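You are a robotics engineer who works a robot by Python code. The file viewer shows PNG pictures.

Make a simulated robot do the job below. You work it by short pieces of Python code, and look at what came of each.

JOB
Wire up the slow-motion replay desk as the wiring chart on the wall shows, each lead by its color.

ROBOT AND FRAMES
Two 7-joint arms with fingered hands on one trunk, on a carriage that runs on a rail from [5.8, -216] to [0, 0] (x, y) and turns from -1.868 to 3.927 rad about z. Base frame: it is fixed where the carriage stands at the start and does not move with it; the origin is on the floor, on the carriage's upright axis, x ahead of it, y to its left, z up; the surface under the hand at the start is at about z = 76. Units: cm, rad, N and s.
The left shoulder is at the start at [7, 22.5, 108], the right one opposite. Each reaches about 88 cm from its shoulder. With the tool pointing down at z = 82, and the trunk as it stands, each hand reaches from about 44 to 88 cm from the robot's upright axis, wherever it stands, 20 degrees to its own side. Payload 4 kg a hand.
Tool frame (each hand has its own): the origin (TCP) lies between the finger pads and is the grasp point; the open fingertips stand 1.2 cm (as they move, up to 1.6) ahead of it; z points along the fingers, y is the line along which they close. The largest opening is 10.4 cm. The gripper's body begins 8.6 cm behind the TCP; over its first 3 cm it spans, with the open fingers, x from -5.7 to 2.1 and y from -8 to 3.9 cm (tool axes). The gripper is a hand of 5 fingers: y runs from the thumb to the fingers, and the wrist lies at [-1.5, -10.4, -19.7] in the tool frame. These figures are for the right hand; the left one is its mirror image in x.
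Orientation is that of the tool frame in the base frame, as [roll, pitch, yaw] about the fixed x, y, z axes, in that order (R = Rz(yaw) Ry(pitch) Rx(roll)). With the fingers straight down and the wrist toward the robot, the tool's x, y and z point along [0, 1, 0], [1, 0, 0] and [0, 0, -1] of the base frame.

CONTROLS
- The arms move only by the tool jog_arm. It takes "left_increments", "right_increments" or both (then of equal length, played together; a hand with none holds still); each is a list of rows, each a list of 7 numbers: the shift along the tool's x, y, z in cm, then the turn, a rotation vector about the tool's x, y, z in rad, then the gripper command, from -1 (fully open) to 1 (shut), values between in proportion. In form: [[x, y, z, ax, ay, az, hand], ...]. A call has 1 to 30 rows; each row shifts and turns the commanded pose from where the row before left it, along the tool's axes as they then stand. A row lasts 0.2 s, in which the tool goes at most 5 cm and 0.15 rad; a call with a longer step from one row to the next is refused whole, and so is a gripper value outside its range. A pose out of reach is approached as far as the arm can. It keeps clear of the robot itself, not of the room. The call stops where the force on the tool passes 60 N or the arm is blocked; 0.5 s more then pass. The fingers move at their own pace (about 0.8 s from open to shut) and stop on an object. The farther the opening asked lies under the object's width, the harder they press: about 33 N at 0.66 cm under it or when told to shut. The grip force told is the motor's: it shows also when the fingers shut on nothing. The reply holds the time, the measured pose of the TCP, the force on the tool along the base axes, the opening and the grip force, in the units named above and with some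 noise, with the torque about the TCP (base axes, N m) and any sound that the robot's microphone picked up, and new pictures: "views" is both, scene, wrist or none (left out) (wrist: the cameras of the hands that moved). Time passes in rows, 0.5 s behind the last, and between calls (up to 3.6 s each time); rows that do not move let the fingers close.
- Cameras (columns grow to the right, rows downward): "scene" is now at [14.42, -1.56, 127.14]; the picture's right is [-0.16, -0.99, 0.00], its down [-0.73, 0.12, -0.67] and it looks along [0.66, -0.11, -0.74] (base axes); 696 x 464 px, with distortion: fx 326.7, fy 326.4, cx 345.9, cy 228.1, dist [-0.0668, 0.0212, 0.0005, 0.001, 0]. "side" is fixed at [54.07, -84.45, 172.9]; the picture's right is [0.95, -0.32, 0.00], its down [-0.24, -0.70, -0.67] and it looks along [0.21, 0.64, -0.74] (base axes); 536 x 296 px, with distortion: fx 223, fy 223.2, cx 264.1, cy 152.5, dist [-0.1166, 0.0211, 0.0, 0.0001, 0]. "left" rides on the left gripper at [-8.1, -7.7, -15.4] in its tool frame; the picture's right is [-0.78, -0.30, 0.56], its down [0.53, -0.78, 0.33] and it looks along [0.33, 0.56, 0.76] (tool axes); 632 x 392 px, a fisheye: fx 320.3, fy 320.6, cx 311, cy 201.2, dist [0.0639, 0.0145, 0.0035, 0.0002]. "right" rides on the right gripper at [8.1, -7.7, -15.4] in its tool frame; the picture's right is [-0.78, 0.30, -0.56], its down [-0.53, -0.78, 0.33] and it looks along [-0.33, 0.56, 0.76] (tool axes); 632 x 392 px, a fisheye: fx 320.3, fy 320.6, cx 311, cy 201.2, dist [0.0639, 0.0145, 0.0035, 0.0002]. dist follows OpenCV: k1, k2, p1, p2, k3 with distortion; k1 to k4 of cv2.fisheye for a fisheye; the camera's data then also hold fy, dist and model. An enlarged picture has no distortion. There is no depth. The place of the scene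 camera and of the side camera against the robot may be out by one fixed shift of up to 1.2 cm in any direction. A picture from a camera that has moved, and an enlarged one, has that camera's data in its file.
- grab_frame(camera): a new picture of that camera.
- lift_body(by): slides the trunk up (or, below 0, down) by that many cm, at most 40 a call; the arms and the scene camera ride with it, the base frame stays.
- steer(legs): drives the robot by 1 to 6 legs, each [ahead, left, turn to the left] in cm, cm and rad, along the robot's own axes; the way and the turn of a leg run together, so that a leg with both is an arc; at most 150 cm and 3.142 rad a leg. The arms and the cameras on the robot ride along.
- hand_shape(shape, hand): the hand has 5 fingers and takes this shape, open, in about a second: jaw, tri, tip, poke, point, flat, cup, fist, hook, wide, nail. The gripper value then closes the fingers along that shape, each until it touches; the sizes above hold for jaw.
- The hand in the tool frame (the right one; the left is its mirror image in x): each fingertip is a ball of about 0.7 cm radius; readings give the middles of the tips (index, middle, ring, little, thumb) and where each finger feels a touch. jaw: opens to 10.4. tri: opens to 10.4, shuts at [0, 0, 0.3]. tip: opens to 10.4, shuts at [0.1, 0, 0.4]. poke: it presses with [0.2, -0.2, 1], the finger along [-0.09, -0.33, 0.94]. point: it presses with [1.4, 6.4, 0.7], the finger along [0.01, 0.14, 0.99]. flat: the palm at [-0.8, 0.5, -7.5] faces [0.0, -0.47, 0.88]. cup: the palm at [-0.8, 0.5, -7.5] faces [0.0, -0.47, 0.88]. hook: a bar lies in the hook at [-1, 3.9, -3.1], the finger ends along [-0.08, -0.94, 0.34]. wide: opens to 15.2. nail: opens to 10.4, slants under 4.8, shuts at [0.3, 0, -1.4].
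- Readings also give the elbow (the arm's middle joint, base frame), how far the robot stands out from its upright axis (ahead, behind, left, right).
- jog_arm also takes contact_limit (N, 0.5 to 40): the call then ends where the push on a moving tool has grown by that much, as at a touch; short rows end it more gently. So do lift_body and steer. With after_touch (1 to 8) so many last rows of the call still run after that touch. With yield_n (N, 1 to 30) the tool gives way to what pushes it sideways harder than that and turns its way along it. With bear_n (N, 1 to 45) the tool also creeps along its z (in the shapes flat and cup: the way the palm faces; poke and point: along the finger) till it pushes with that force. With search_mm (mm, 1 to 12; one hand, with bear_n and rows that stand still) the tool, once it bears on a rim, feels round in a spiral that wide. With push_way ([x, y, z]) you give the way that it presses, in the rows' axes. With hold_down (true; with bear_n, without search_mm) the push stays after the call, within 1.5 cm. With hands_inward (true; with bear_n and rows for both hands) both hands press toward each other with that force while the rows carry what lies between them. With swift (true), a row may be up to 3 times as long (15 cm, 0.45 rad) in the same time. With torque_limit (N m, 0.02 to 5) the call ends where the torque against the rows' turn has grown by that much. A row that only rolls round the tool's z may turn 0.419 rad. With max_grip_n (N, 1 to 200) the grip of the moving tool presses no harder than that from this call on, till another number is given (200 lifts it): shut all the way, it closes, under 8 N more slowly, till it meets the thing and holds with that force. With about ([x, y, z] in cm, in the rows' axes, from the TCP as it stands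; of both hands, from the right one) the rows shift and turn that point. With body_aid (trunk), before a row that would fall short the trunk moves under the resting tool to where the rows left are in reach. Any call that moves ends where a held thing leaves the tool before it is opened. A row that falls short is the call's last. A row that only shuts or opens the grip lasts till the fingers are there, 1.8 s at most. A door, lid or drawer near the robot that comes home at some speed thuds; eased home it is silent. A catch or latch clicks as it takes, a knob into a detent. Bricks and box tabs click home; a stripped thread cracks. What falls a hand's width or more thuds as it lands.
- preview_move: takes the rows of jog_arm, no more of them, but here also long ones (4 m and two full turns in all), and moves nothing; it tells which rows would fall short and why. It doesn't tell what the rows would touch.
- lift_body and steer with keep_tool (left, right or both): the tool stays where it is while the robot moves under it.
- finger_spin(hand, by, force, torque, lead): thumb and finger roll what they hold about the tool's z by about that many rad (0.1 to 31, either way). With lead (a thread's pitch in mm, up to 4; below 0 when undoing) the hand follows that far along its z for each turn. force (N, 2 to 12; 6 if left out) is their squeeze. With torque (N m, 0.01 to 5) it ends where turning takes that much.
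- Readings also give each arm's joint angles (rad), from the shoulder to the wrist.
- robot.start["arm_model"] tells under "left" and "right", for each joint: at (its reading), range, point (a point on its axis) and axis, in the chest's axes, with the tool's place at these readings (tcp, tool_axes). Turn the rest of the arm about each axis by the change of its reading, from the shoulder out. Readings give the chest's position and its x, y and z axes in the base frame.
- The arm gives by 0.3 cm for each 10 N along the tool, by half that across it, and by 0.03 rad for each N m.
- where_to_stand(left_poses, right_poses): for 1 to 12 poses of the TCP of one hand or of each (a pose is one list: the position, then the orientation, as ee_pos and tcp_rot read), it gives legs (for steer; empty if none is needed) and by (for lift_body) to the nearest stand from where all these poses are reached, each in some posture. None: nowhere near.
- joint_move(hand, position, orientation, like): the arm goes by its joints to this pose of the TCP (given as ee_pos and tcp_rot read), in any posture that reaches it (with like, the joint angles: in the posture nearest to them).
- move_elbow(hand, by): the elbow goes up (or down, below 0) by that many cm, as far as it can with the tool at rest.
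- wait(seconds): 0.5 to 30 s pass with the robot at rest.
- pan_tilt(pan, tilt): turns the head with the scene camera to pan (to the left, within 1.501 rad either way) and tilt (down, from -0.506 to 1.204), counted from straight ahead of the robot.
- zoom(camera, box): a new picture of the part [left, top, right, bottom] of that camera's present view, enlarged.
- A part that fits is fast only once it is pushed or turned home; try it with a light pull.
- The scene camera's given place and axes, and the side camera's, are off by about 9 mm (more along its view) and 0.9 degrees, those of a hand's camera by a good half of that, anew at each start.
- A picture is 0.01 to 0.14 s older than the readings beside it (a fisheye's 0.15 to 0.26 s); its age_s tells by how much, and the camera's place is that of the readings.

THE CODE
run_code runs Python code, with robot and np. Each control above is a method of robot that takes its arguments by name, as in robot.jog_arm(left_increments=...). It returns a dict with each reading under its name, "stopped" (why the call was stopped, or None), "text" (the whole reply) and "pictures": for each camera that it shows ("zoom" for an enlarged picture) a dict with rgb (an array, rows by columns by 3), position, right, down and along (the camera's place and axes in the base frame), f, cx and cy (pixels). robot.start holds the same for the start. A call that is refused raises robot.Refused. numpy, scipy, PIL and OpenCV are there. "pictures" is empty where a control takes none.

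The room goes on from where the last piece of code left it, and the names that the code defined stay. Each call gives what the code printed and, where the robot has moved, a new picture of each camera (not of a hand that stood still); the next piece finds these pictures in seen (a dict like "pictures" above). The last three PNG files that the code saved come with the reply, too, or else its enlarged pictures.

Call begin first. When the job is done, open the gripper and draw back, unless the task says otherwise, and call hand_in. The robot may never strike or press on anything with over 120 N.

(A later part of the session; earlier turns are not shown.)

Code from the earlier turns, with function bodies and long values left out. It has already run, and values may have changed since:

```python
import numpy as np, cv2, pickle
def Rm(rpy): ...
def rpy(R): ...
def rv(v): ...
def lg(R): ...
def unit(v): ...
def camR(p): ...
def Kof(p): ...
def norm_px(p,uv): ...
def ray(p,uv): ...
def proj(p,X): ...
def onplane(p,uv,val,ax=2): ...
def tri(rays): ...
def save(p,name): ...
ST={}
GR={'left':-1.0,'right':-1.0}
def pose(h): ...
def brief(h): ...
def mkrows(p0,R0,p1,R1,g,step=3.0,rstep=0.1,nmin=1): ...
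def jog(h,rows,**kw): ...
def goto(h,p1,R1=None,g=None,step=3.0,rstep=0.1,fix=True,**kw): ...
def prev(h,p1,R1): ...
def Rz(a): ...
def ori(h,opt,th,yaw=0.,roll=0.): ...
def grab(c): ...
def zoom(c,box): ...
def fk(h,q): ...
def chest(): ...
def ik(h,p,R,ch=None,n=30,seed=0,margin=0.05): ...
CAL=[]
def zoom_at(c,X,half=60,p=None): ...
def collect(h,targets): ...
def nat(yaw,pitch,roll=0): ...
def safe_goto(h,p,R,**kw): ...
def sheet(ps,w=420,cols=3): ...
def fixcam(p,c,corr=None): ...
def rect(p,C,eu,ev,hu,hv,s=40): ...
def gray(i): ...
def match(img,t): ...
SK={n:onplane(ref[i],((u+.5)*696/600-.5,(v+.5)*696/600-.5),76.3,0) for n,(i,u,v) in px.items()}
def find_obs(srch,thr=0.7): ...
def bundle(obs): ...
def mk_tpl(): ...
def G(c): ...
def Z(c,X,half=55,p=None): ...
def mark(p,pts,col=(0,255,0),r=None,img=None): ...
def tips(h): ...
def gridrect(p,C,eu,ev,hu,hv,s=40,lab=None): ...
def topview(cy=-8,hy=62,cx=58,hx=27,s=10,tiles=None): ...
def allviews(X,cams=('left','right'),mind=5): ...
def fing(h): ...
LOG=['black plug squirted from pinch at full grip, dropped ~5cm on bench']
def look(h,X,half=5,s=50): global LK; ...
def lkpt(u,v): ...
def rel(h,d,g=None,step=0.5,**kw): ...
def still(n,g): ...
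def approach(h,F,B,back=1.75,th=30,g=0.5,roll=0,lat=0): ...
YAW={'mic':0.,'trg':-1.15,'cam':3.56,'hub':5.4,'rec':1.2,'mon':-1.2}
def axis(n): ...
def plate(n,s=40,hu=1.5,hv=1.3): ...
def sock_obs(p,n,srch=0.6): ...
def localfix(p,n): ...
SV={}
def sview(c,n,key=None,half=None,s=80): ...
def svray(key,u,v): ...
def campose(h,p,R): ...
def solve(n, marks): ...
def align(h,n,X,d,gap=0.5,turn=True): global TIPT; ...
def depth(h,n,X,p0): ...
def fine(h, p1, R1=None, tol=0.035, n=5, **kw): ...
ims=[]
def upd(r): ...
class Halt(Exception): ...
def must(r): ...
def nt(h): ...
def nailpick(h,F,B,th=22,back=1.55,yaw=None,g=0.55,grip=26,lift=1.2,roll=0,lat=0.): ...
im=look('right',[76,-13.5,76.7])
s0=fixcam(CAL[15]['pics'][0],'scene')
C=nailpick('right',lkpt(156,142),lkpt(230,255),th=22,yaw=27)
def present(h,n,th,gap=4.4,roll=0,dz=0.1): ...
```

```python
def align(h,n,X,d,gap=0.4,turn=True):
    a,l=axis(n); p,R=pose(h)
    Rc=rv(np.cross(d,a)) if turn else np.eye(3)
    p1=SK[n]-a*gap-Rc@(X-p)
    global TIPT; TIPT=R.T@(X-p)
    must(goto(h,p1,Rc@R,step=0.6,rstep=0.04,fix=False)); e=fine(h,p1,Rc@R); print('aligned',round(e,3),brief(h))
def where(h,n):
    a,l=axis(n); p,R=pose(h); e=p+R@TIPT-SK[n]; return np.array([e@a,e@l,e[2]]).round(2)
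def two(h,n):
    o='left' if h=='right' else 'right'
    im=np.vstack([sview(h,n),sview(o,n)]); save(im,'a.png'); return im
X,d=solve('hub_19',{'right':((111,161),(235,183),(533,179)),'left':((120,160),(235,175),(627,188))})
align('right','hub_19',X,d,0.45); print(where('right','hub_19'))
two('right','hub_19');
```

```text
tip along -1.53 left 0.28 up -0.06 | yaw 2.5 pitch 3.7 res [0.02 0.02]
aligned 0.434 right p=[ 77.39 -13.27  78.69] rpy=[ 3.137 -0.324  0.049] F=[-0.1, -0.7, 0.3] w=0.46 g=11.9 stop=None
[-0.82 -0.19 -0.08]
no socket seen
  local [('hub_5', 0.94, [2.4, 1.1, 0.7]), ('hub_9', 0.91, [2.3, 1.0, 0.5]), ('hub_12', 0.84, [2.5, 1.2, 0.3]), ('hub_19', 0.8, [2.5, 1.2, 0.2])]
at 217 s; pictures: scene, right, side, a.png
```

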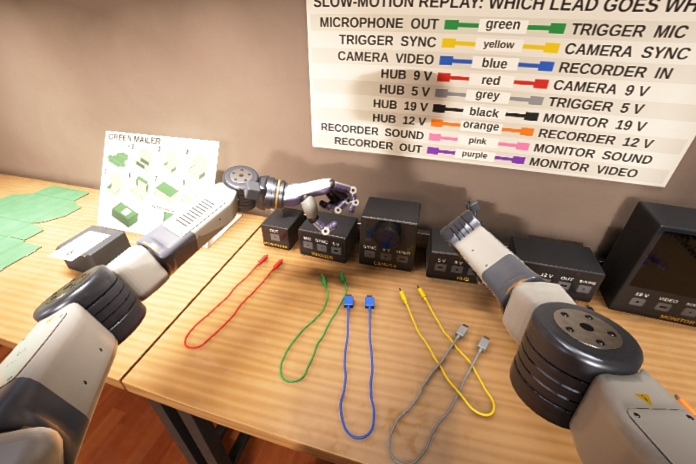

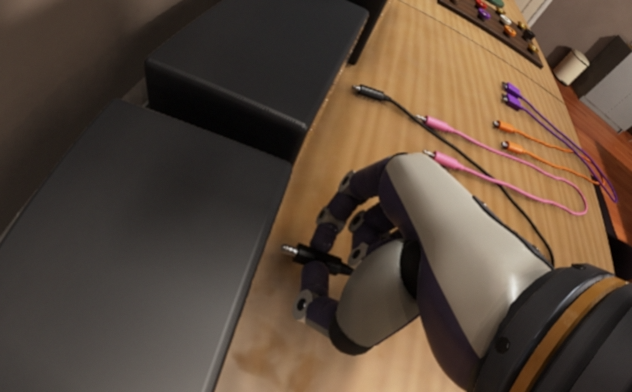

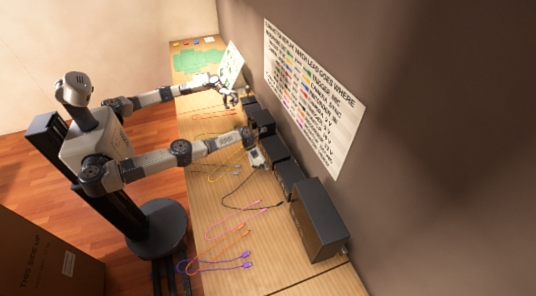

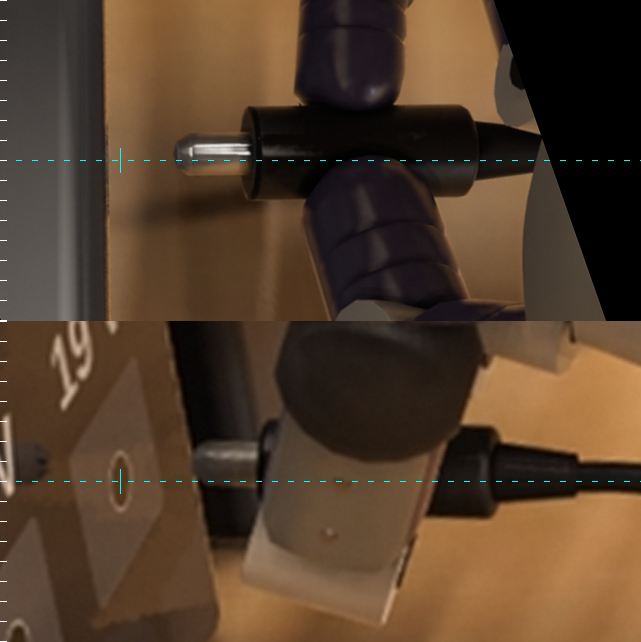

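```python
print(ST['text'].split('head pan')[1], ST['right_joint angles'],ST['chest position'])
p0=pose('right')[0]
rel('right',[-4,0,0.5],step=0.8); print(pose('right')[0]-p0,brief('right'))
r=upd(robot.steer(legs=[[0,0,0.35]],keep_tool='both')); print(r['stopped'],ST['robot x, y, heading'],brief('right'),brief('left'),ST['right_elbow'],ST['left_elbow'])
r=upd(robot.lift_body(by=-4,keep_tool='both')); print(r['stopped'],ST['chest position'],brief('right'),brief('left'),ST['right_elbow'],ST['left_elbow'],ST['right_joint angles'])
upd(robot.pan_tilt(pan=-0.45,tilt=0.65));
```

```text
, tilt: [0.3, 0.602] [1.384, -0.232, -1.541, 0.134, -2.393, 1.396, -1.007] [0.06, 0.1, 108.63]
[-4.25 -0.05  0.77] right p=[ 73.14 -13.32  79.46] rpy=[ 3.138 -0.325  0.046] F=[0.3, -0.1, 0.0] w=0.45 g=11.7 stop=None
None [-0.06, -0.31, 0.305] right p=[ 73.21 -13.03  79.29] rpy=[ 3.14  -0.325  0.053] F=[0.6, -0.7, -0.2] w=0.45 g=12.1 stop=None left p=[68.02 20.29 95.94] rpy=[2.454 0.483 0.506] F=[-0.8, 0.9, 0.6] w=3.12 g=0.1 stop=None [45.78, -28.33, 101.82] [30.91, 36.22, 102.59]
None [-0.17, 0.02, 104.72] right p=[ 73.22 -13.03  79.34] rpy=[ 3.14  -0.325  0.053] F=[-0.4, -0.9, 0.5] w=0.45 g=11.7 stop=None left p=[68.06 20.34 96.  ] rpy=[2.454 0.483 0.506] F=[0.2, 0.0, -0.3] w=3.12 g=0.1 stop=None [45.85, -28.58, 99.8] [30.56, 36.96, 100.51] [1.403, 0.632, -1.508, 1.316, -2.318, 1.857, -0.597]
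at 224 s; pictures: scene, right, side
```

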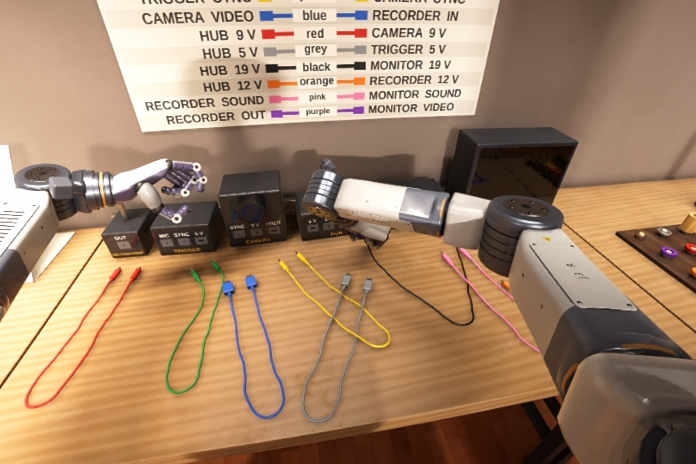

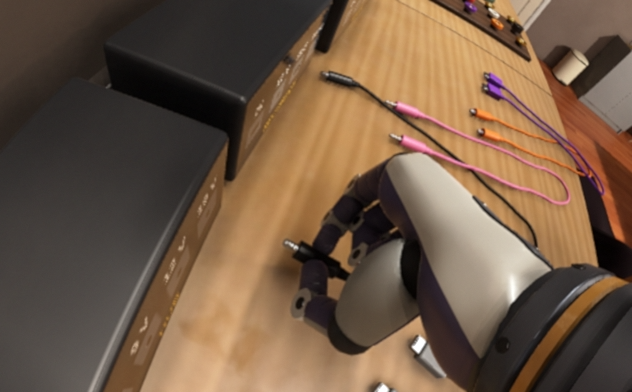

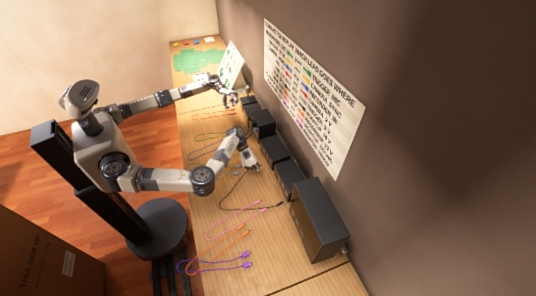

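```python
present('right','hub_19',19,gap=4.6)
two('right','hub_19');
```

```text
right p=[ 76.14 -13.03  78.66] rpy=[-3.136 -0.331  0.092] F=[-0.7, 0.3, 0.6] w=0.46 g=11.4 stop=None [0.36, 0.8, -1.42] [0.52, -1.17, -1.46] touch=[[0.29, 0.32, -1.24], None, None, None, [0.38, -0.82, -1.29]]
no socket seen
  local [('hub_5', 0.93, [-1.4, -1.5, 0.7]), ('hub_9', 0.89, [-1.5, -1.3, 0.6]), ('hub_12', 0.84, [-1.1, -1.0, 0.7]), ('hub_19', 0.92, [-1.0, -0.8, 0.4])]
at 226 s; pictures: scene, right, side, a.png
```

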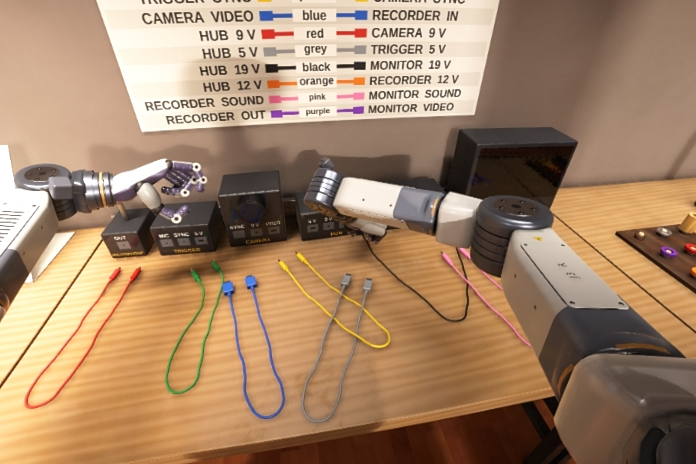

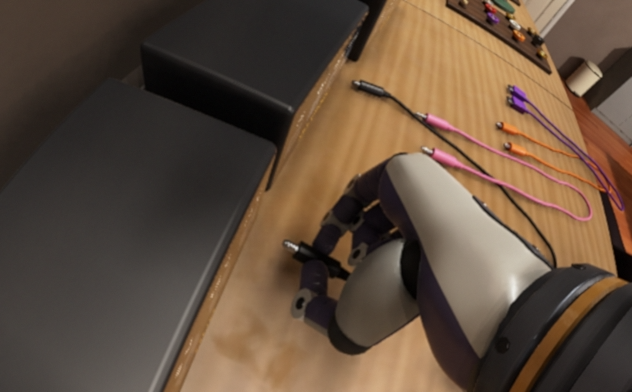

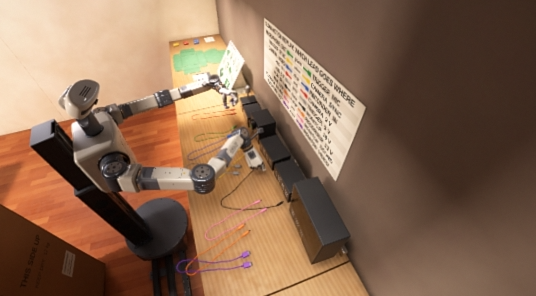

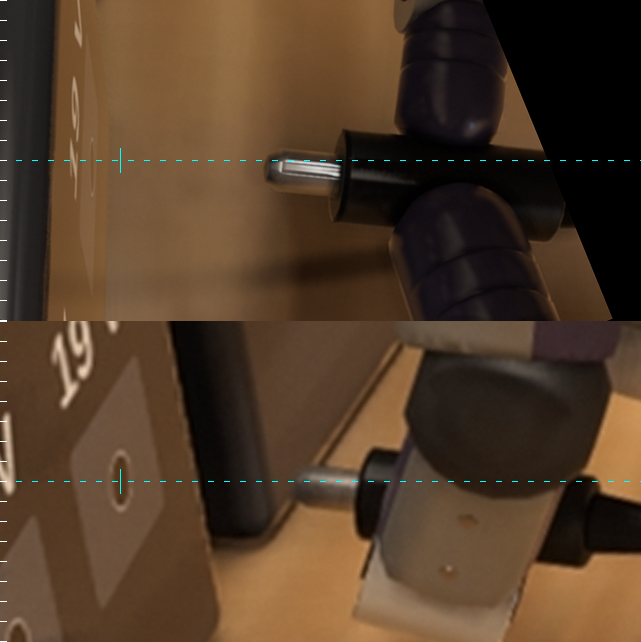

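```python
X,d=solve('hub_19',{'right':((92,167),(265,169),(562,195)),'left':((120,160),(296,163),(640,205))})
align('right','hub_19',X,d,0.4); print(where('right','hub_19'),ST['right_joint angles'])
two('right','hub_19');
```

```text
tip along -2.18 left 0.01 up -0.03 | yaw -2.3 pitch 6.7 res [0.01 0.01]
aligned 0.048 right p=[ 77.77 -12.94  78.93] rpy=[-3.138 -0.218  0.133] F=[-0.5, -0.6, -0.2] w=0.49 g=11.7 stop=None
[-0.42  0.05 -0.01] [1.436, 0.517, -1.524, 1.002, -2.288, 1.738, -0.867]
no socket seen
  local [('hub_5', 0.93, [-1.5, -1.4, 0.5]), ('hub_9', 0.9, [-1.4, -1.2, 0.4]), ('hub_12', 0.76, [-1.0, -0.8, 0.4])]
at 230 s; pictures: scene, right, side, a.png
```

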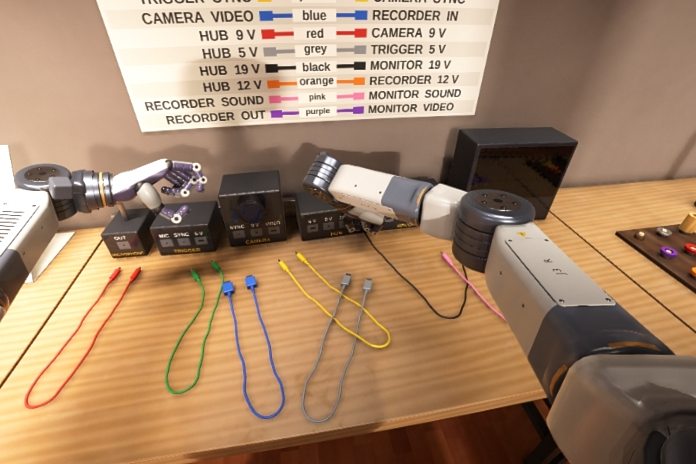

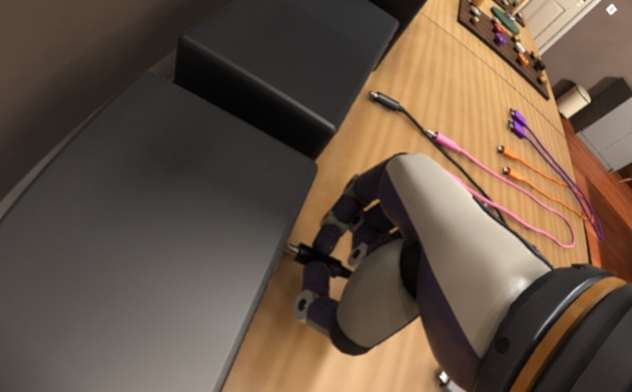

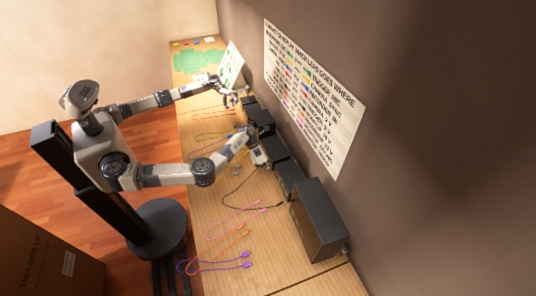

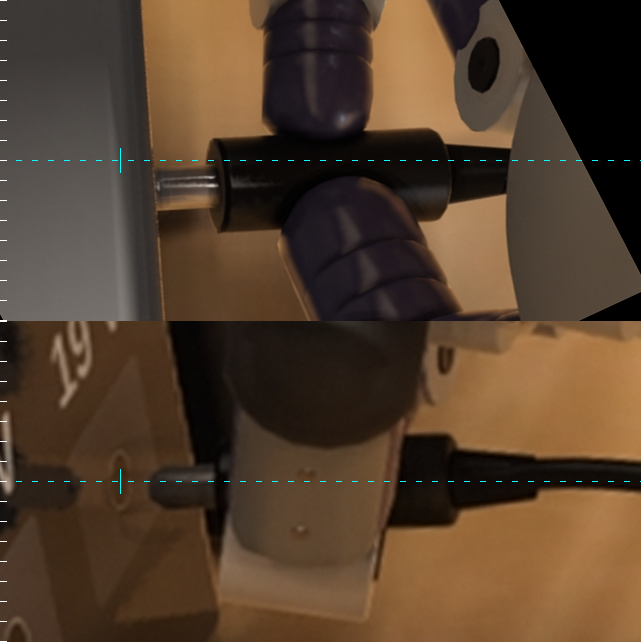

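```python
X,d=solve('hub_19',{'right':((104,169),(142,189),(450,174)),'left':((120,160),(150,166),(537,155))})
align('right','hub_19',X,d,0.25,turn=False); print(where('right','hub_19'))
im1=sview('left','hub_19')
a,l=axis('hub_19')
r=rel('right',a*0.75,step=0.06,contact_limit=3); print(brief('right'),where('right','hub_19'),fing('right'))
save(np.vstack([im1,sview('left','hub_19'),sview('right','hub_19')]),'a.png')
```

```text
tip along -0.46 left 0.32 up 0.10 | yaw 3.0 pitch -0.2 res [0.02 0.02]
aligned 0.141 right p=[ 78.   -13.1   78.84] rpy=[-3.138 -0.218  0.133] F=[-0.4, -0.8, 0.4] w=0.49 g=11.5 stop=None
[-0.25  0.14  0.01]
  local [('hub_5', 0.93, [-1.7, -1.5, 0.4]), ('hub_9', 0.9, [-1.6, -1.2, 0.4]), ('hub_12', 0.77, [-1.3, -1.0, 0.3])]
right p=[ 78.45 -13.09  78.93] rpy=[-3.138 -0.218  0.133] F=[-1.0, -0.5, -0.2] w=0.37 g=22.0 stop=stopped in row 9 (right hand): the force on the tool changed by as much as was asked; the commanded pose now lies on the row's line, as far along as the tool got [0.2  0.11 0.1 ] [0.4, 0.84, -1.3] [0.29, -1.28, -1.51] touch=[[0.28, 0.31, -1.01], None, None, None, [0.44, -0.65, -1.11]]
  local [('hub_5', 0.93, [-0.8, -1.3, 1.0]), ('hub_9', 0.9, [-0.8, -1.1, 0.9]), ('hub_12', 0.8, [-0.7, -0.9, 0.8])]
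no socket seen
at 235 s; pictures: scene, right, side, a.png
```

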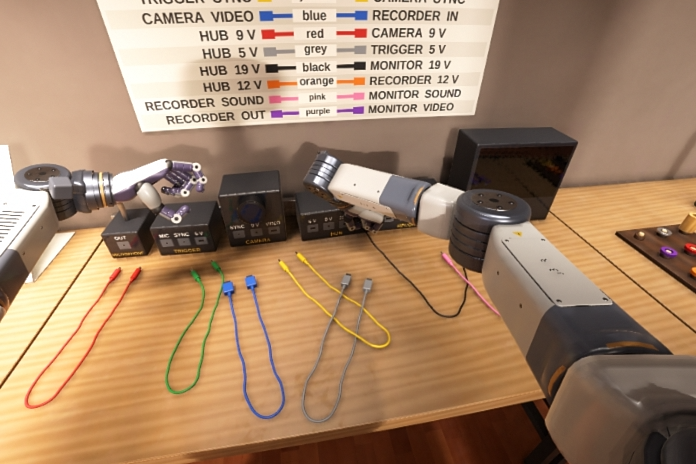

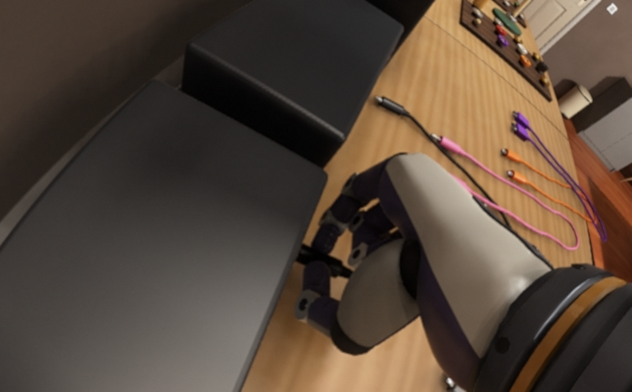

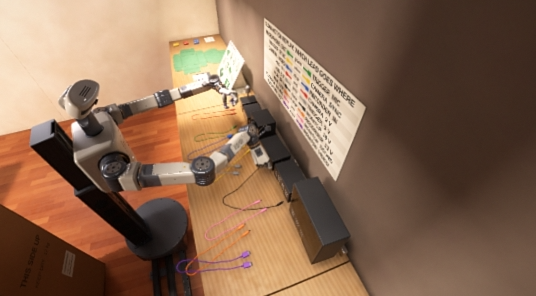

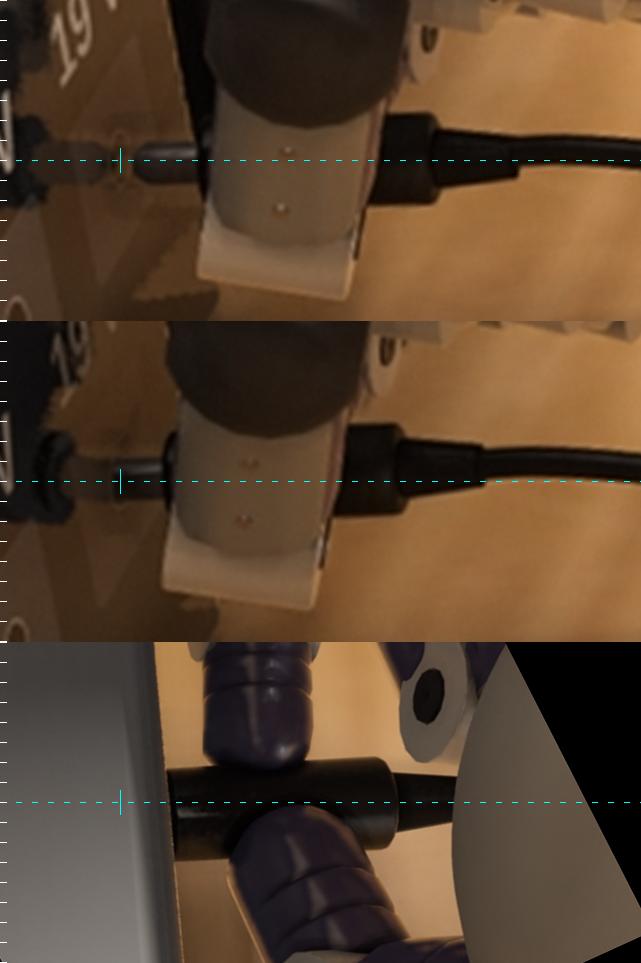

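```python
def extra(r): return r['text'].split('head pan')[1].split('\n',1)[1] if '\n' in r['text'].split('head pan')[1] else ''
def Fs(h,n):
    a,l=axis(n); F=np.array(ST[h+'_wrist_force']); return np.array([F@a,F@l,F[2]]).round(1)
rel('right',[0,0,-0.12])
for i in range(6):
    p,R=pose('right')
    r=jog('right',mkrows(p,R,p+a*0.18,R,1.0,0.06)+still(3,1.0),contact_limit=10)
    print(where('right','hub_19'),Fs('right','hub_19'),ST['right_gripper_width'],ST['right_grip_force'],extra(r))
    if r['stopped'] or Fs('right','hub_19')[0]<-8: break
save(np.vstack([sview('left','hub_19'),sview('right','hub_19')]),'a.png')
```

```text
[0.21 0.35 0.04] [-4.3  0.1  0.5] 0.37 25.6 
[0.3  0.33 0.03] [-5.5  0.3  0.6] 0.37 25.8 
[0.45 0.2  0.04] [-7.9 -0.3 -0.7] 0.36 25.8 
[0.66 0.11 0.01] [-10.2   0.6   0. ] 0.36 26.3 
  local [('hub_5', 0.93, [-1.5, -0.9, -0.1]), ('hub_9', 0.9, [-1.5, -0.7, -0.3]), ('hub_12', 0.77, [-1.2, -0.5, -0.4])]
no socket seen
at 241 s; pictures: scene, right, side, a.png
```

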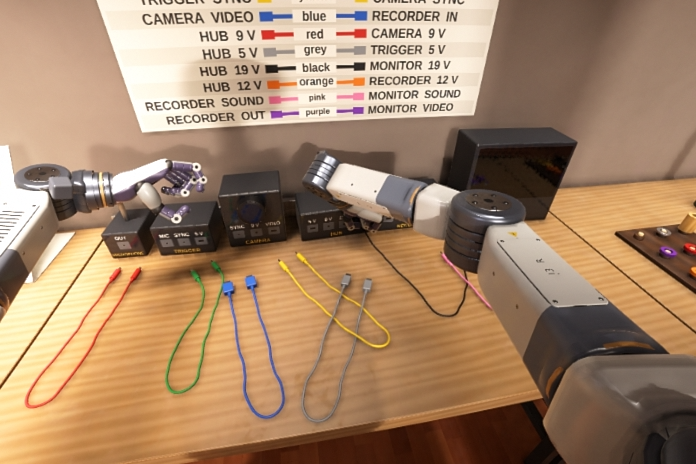

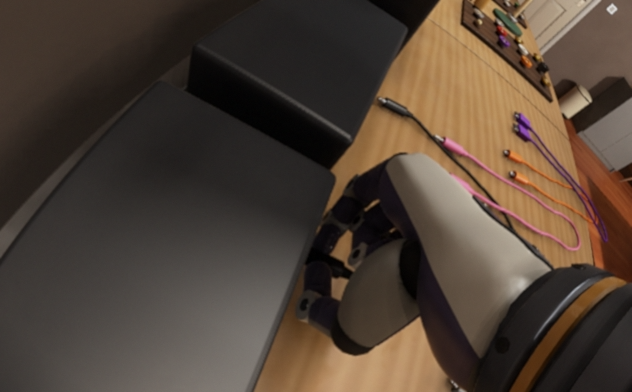

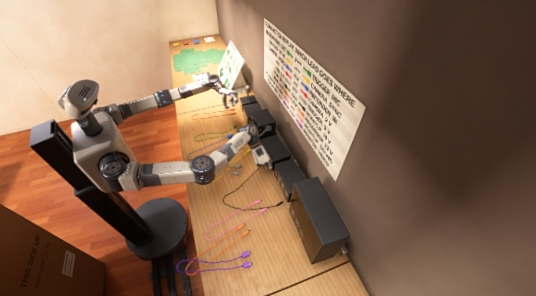

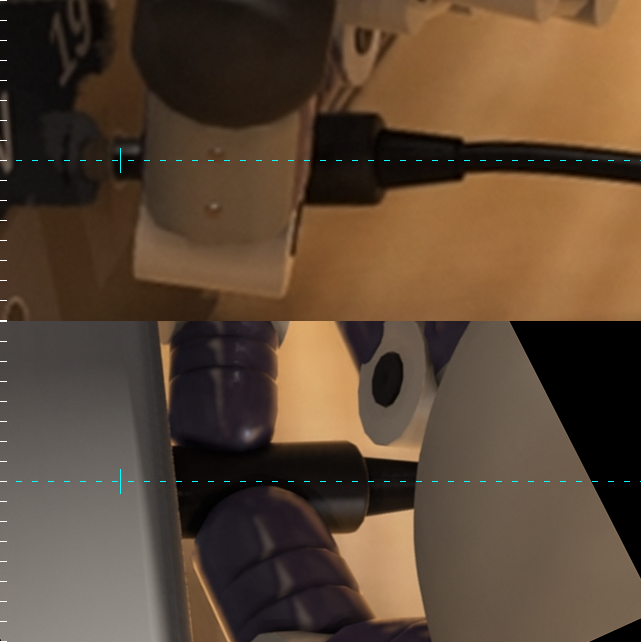

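```python
for i in range(7):
    p,R=pose('right')
    r=jog('right',mkrows(p,R,p+a*0.15,R,1.0,0.05)+still(3,1.0),contact_limit=10)
    print(where('right','hub_19'),Fs('right','hub_19'),ST['right_gripper_width'],ST['right_grip_force'],extra(r),[k for k in r if 'sound' in k or 'hear' in k])
    if r['stopped'] or Fs('right','hub_19')[0]<-17: break
print(fing('right'))
save(np.vstack([sview('left','hub_19'),sview('right','hub_19')]),'a.png')
```

```text
[ 0.67  0.23 -0.05] [-13.   -0.1   0. ] 0.33 26.0  []
[ 0.73  0.25 -0.04] [-12.1  -1.1  -1.1] 0.33 26.0  []
[ 1.08  0.16 -0.08] [-8.5  0.   0.7] 0.33 26.3 heard: snap ['heard']
[ 1.11  0.16 -0.07] [-11.1  -1.7   0. ] 0.33 25.9  []
[1.25 0.21 0.09] [-12.   -2.3   0.5] 0.39 26.0  []
[1.43 0.38 0.  ] [-11.5   0.8   0.4] 0.36 25.7  []
[ 1.52  0.35 -0.01] [-15.7   2.3  -1.5] 0.36 26.2  []
[0.4, 0.84, -1.3] [0.36, -1.22, -1.59] touch=[[0.51, 0.37, -0.99], None, None, None, [0.34, -0.68, -1.14]]
no socket seen
no socket seen
at 251 s; pictures: scene, right, side, a.png
```

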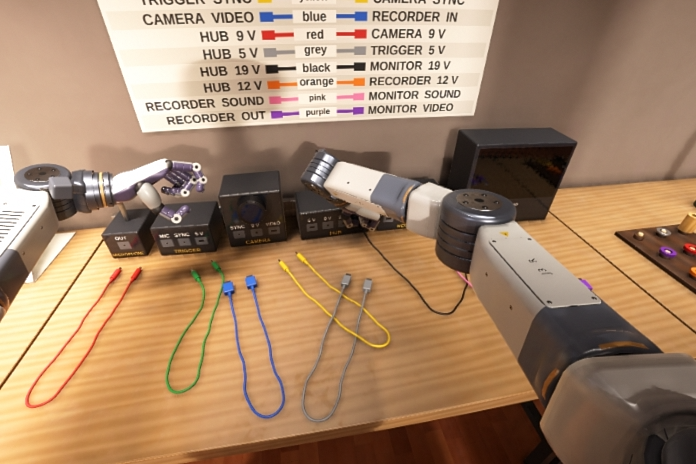

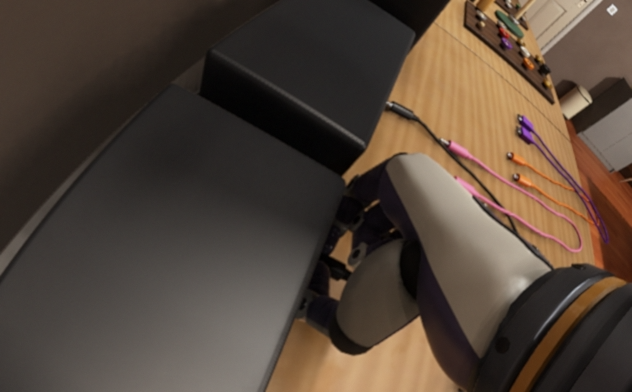

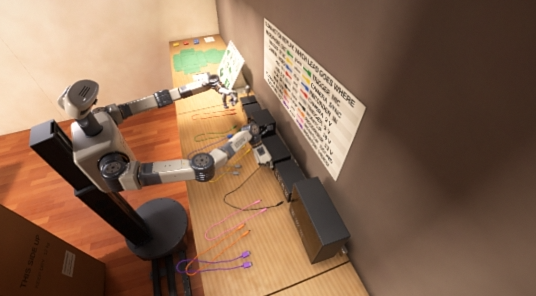

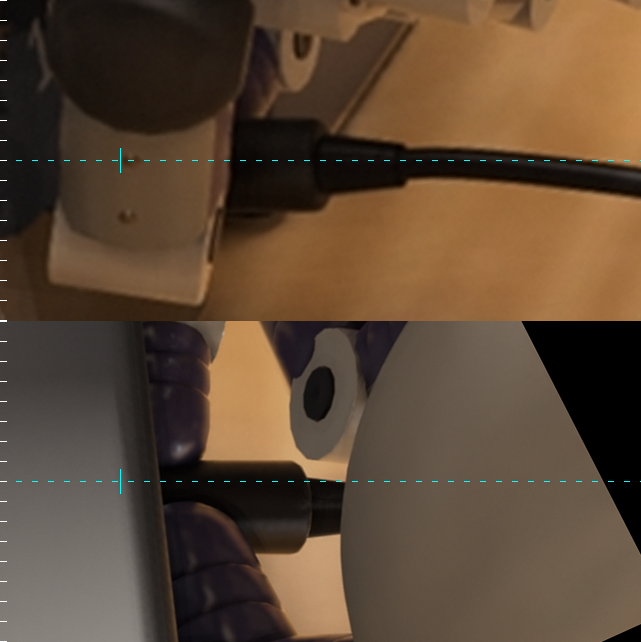

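```python
LOG.append('hub slid ~3mm when pushed after snap')
for i in range(6):
    p,R=pose('right')
    r=jog('right',mkrows(p,R,p-a*0.13,R,1.0,0.05)+still(3,1.0))
    print(where('right','hub_19'),Fs('right','hub_19'),ST['right_gripper_width'],ST['right_grip_force'],extra(r))
    if r['stopped'] or Fs('right','hub_19')[0]>2: break
jog('right',still(3,0.55)); print(brief('right'))
r=rel('right',-a*0.8+[0,0,2.5],step=0.4,contact_limit=4); print(brief('right'))
goto('right',[72,-24,87],ori('right','A',22,5))
b=Z('left',SK['hub_19'],53); c=Z('scene',SK['hub_12'],58)
save(sheet([b,c],632,2),'b.png')
for p in (b,c):
    for n in ('hub_5','hub_9','hub_12'):
        s,X=sock_obs(p,n); print(n,round(s,2),None if X is None else X-SK[n])
```

```text
[ 1.55  0.34 -0.02] [-8.2  2.1 -0.2] 0.36 26.0 
[ 1.53  0.36 -0.01] [-5.9  1.3 -0.4] 0.36 26.1 
[ 1.51  0.34 -0.01] [-3.6  2.1  0.3] 0.35 26.3 
[1.38 0.22 0.16] [-0.8  1.7  0.7] 0.35 25.0 
[ 1.4   0.29 -0.  ] [2.1 1.2 0.5] 0.37 25.9 
right p=[ 79.63 -12.86  78.94] rpy=[-3.137 -0.216  0.133] F=[0.0, -0.6, 1.0] w=2.39 g=0.0 stop=None
right p=[ 78.77 -13.09  81.48] rpy=[-3.137 -0.216  0.133] F=[0.3, -0.2, 0.6] w=2.37 g=0.1 stop=None
hub_5 0 [-0.056  0.597  0.6  ]
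hub_9 0 [-0.056  0.597  0.575]
hub_12 0 [-0.056  0.597  0.45 ]
hub_5 0.95 [-0.018  0.186  0.473]
hub_9 0.96 [-0.02   0.216  0.388]
hub_12 0.96 [-0.022  0.232  0.321]
at 264 s; pictures: scene, right, side, b.png
```

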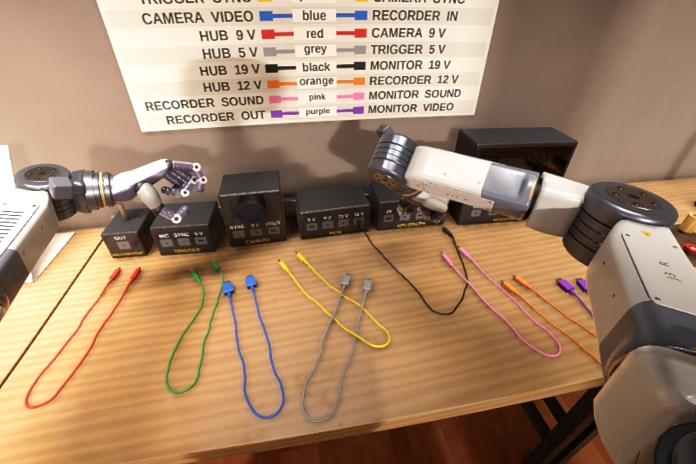

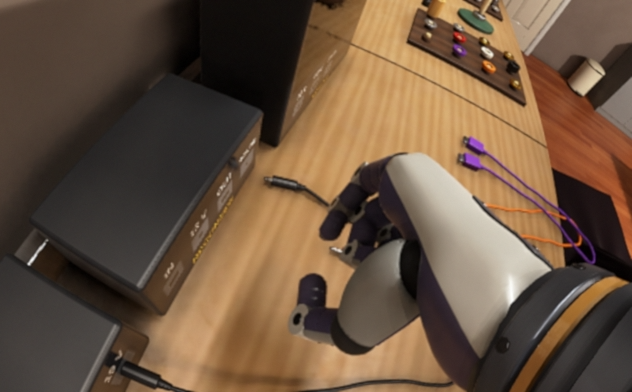

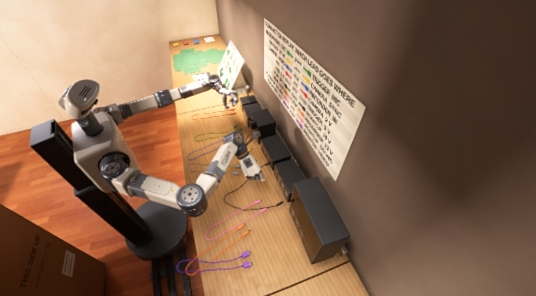

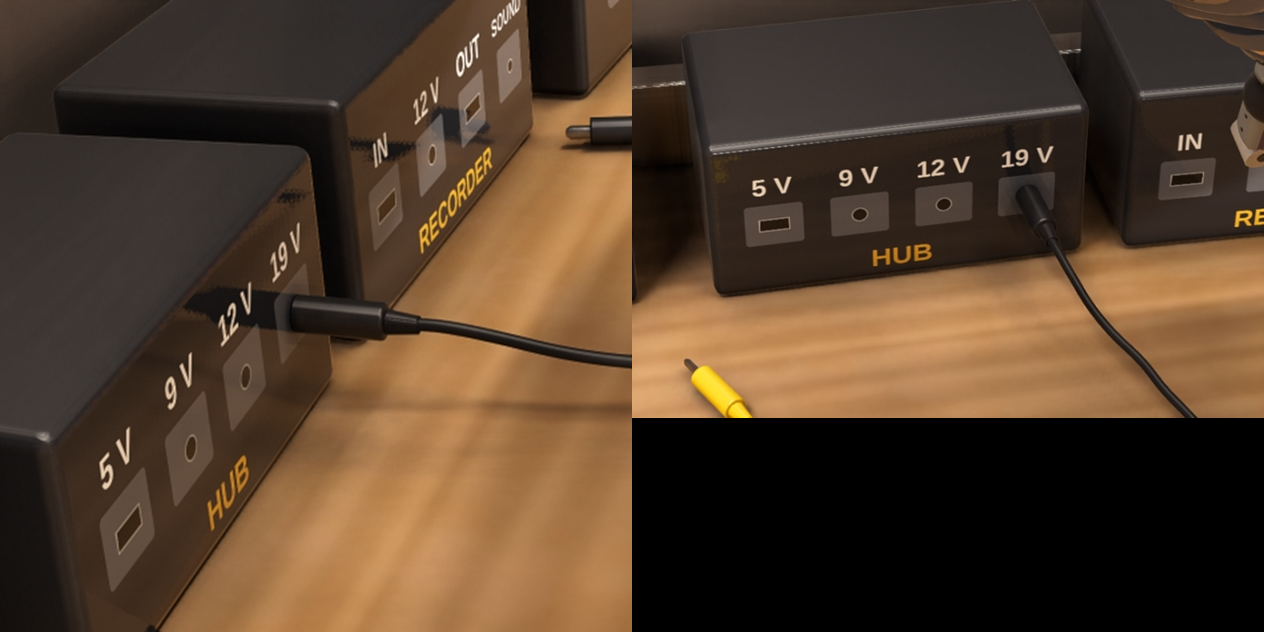

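```python
DONE=['hub_19']
def remeasure(dev,srch=1.3,apply=True,p=None):
    ns=[n for n in SK if n[:3]==dev]; C=np.mean([SK[n] for n in ns],0)
    p=Z('scene',C,58) if p is None else p; A=[];B=[]
    for n in ns:
        if n in DONE: continue
        s,X=sock_obs(p,n,srch)
        if s>0.8:
            Y=onplane(p,proj(p,X)[0],SK[n][2]); A.append(SK[n][:2]); B.append(Y[:2])
    if not A: print(dev,'not seen'); return p
    A=np.array(A);B=np.array(B); ang=0.
    if len(A)>1:
        a0=A-A.mean(0);b0=B-B.mean(0); ang=np.arctan2((a0[:,0]*b0[:,1]-a0[:,1]*b0[:,0]).sum(),(a0*b0).sum())
    print(dev,len(A),'shift',(B-A).mean(0).round(2),'turn',round(np.degrees(ang),2))
    if apply:
        for n in ns: SK[n][:2]=Rz(ang)[:2,:2]@(SK[n][:2]-A.mean(0))+B.mean(0)
        YAW[dev]+=np.degrees(ang)
    return p
SK0={n:SK[n].copy() for n in SK}; YAW0=dict(YAW)
for dv in ('trg','cam','mon'): remeasure(dv,apply=False)
remeasure('hub')
goto('right',[71.5,-32.5,82],ori('right','A',26,15)); print(brief('right'),ST['right_joint angles'])
save(look('right',[75,-33,76.7],6,45),'a.png')
```

```text
trg 3 shift [-0.04 -0.06] turn 0.02
cam 3 shift [-0.   -0.01] turn -0.03
mon 1 shift [-0.08  0.06] turn 0.0
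hub 3 shift [0.52 0.16] turn -1.54
right p=[ 71.57 -32.5   82.04] rpy=[ 3.141 -0.452  0.262] F=[-1.5, -0.1, 0.5] w=2.37 g=0.1 stop=None [1.401, 1.244, -1.525, 1.707, -2.414, 1.484, -0.831]
at 266 s; pictures: scene, right, side, a.png
```

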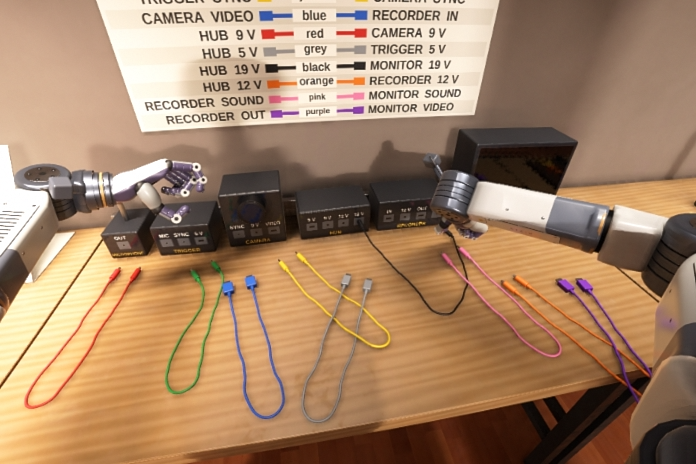

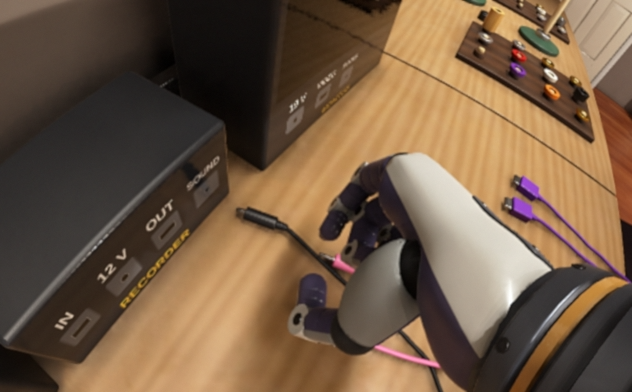

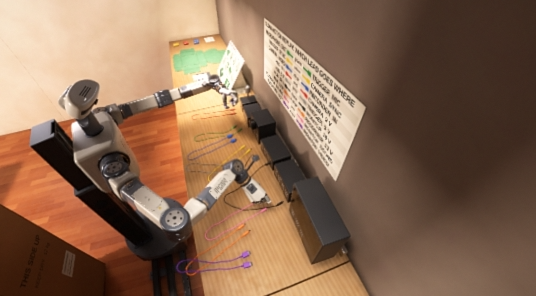

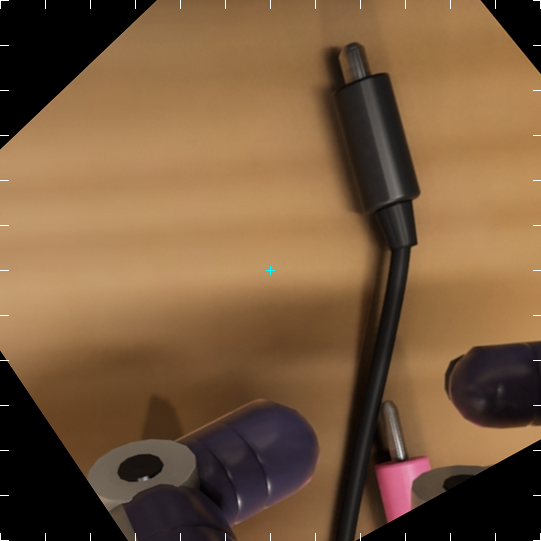

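```python
C=nailpick('right',lkpt(361,81),lkpt(393,204),th=25,yaw=11,back=1.85)
must(rel('right',[-1.5,0,2.0],step=0.6))
present('right','mon_19',22,gap=4.6)
print(safe_goto('left',[66,0,96],nat(-65,42,-28)),brief('left'),ST['left_elbow'])
two('right','mon_19');
```

```text
yaw 14.6 down [76.75 76.8 ] [[-0.23, 1.94, -0.77], None, None, None, [-0.15, -2.28, -0.81]]
right p=[ 77.81 -35.44  75.31] rpy=[-3.141 -0.435  0.198] F=[-0.7, -0.3, 4.5] w=0.68 g=5.9 stop=None [0.43, 0.88, -1.38] [0.31, -1.35, -1.66] touch=[[0.15, 0.7, -1.16], None, None, None, [0.21, -0.78, -1.32]]
right p=[ 77.84 -35.32  76.46] rpy=[-3.141 -0.434  0.198] F=[0.2, 0.1, -0.1] w=0.58 g=11.1 stop=None [0.38, 0.89, -1.41] [0.29, -1.23, -1.42] touch=[[0.39, 0.38, -1.22], None, None, None, [0.41, -0.72, -1.29]]
right p=[ 75.87 -43.86  78.64] rpy=[-3.139 -0.388 -0.021] F=[-0.5, -0.4, 1.1] w=0.55 g=11.5 stop=None [0.38, 0.89, -1.41] [0.29, -1.18, -1.52] touch=[[0.4, 0.4, -1.33], None, None, None, [0.3, -0.75, -1.31]]
True left p=[66.05  0.03 95.96] rpy=[2.403 0.49  0.434] F=[-0.2, -0.2, 0.1] w=3.12 g=0.0 stop=None [31.81, 31.73, 96.63]
no socket seen
  local [('mon_19', 0.9, [-0.3, -0.8, 1.3]), ('mon_vid', 0.91, [-0.4, -0.7, 1.3])]
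at 284 s; pictures: scene, right, left, side, a.png
```

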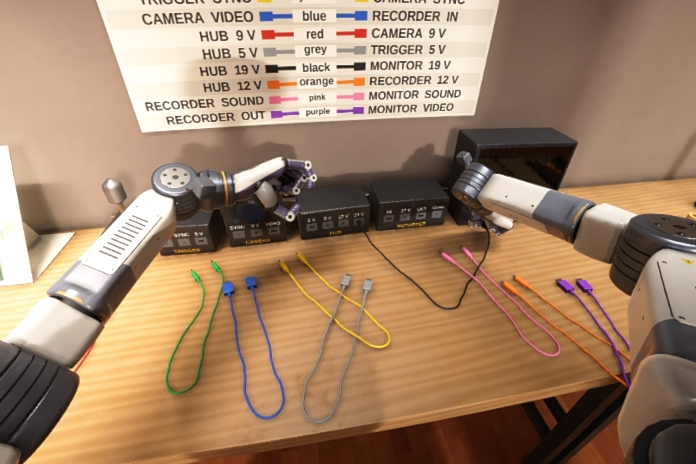

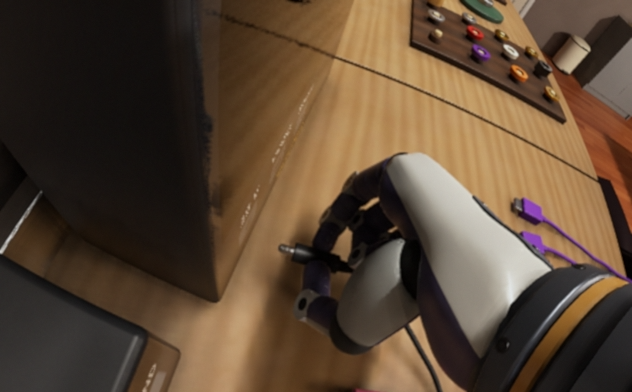

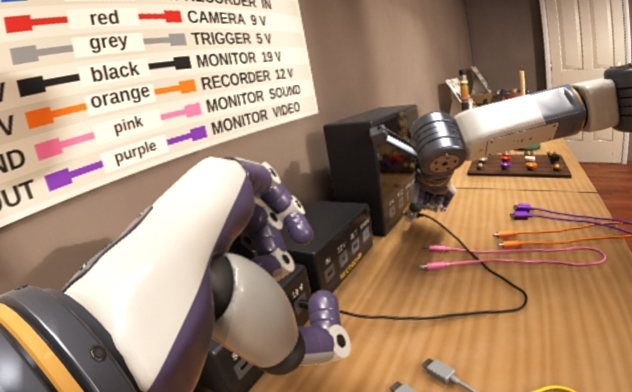

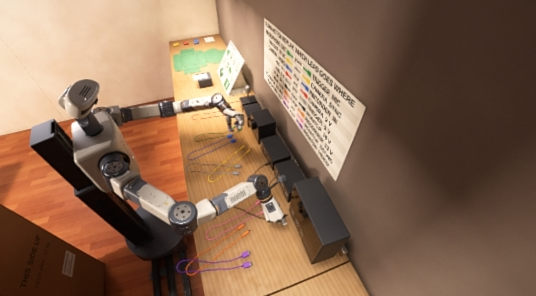

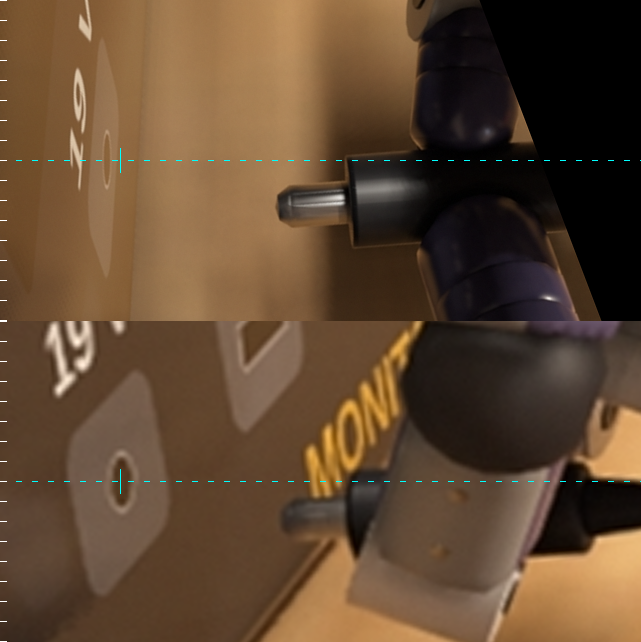

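```python
def sview(c,n,key=None,half=None,s=80,quiet=True):
    a,l=axis(n); C=SK[n]-a*2.5
    p=Z(c,SK[n]-a*2.2,half or (58 if c=='scene' else 72 if np.linalg.norm(pose(c)[0]-SK[n])<12 else 53))
    p=localfix(p,n)
    d=unit(C-p['position']); ev=unit(np.cross(d,-a)); eu=-a
    if ev[2]>0: ev,eu=-ev,-eu
    im=rect(p,C,eu,ev,4,2,s); H,W=im.shape[:2]
    ov=(255*(im/255.)**0.75).astype(np.uint8)
    for x in range(0,W,16): cv2.line(ov,(x,H//2),(x+5,H//2),(0,255,255),1)
    u0=int(W//2+(a@eu)*2.5*s); cv2.line(ov,(u0,H//2-12),(u0,H//2+12),(0,255,255),1)
    for y in range(0,H,20): cv2.line(ov,(0,y),(6,y),(255,255,255),1)
    SV[key or c]=(p,C,eu,ev,s); return ov
def localfix(p,n):
    ws=[]
    for m in SK:
        if m[:3]!=n[:3] or m in DONE: continue
        s,X=sock_obs(p,m)
        if s>0.72: ws.append((m,s,np.cross(unit(X-p['position']),unit(SK[m]-p['position']))))
    if not ws: return p
    w=np.average([x[2] for x in ws],axis=0,weights=[(3 if x[0]==n else 1)*(x[1]-.6) for x in ws])
    q=dict(p); q['right'],q['down'],q['along']=(rv(w)@camR(p)).T; return q
def fine(h,p1,R1=None,tol=0.04,n=6,log=False,**kw):
    R1=pose(h)[1] if R1 is None else R1
    for i in range(n):
        p,R=pose(h)
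        if log: print('   fine',(p1-p).round(2))
        if np.linalg.norm(p-p1)<tol and np.linalg.norm(lg(R.T@R1))<0.008: break
        r=jog(h,mkrows(p,R,p1,R1,GR[h],0.4,0.04),**kw)
        if r['stopped']: print('STOPPED',r['stopped']); break
    return np.linalg.norm(pose(h)[0]-p1)
def align(h,n,X,d,gap=0.4,turn=True,log=False,maxpitch=90):
    a,l=axis(n); p,R=pose(h)
    w=np.cross(d,a)*float(turn); wl=w@l
    w=w+l*(np.clip(wl,-np.radians(maxpitch),np.radians(maxpitch))-wl)
    Rc=rv(w); p1=SK[n]-a*gap-Rc@(X-p)
    global TIPT; TIPT=R.T@(X-p)
    must(goto(h,p1,Rc@R,step=0.6,rstep=0.04,fix=False,contact_limit=5)); e=fine(h,p1,Rc@R,log=log); print('aligned',where(h,n),brief(h))
X,d=solve('mon_19',{'right':((107,159),(277,207),(540,186)),'left':((120,160),(282,198),(640,183))})
align('right','mon_19',X,d,0.5,log=True)
two('right','mon_19');
```

```text
tip along -2.14 left 0.53 up -0.28 | yaw 4.8 pitch -0.5 res [0.02 0.02]
   fine [-0.02 -0.04 -0.08]
   fine [-0.04  0.04 -0.  ]
   fine [ 0.01  0.06 -0.01]
   fine [ 0.07 -0.1   0.16]
   fine [-0.13  0.05 -0.01]
   fine [ 0.02 -0.02  0.02]
aligned [-0.52  0.03 -0.02] right p=[ 77.47 -44.21  78.88] rpy=[-3.141 -0.397 -0.101] F=[0.2, -0.2, -1.0] w=0.55 g=11.9 stop=None
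at 288 s; pictures: scene, right, side, a.png
```

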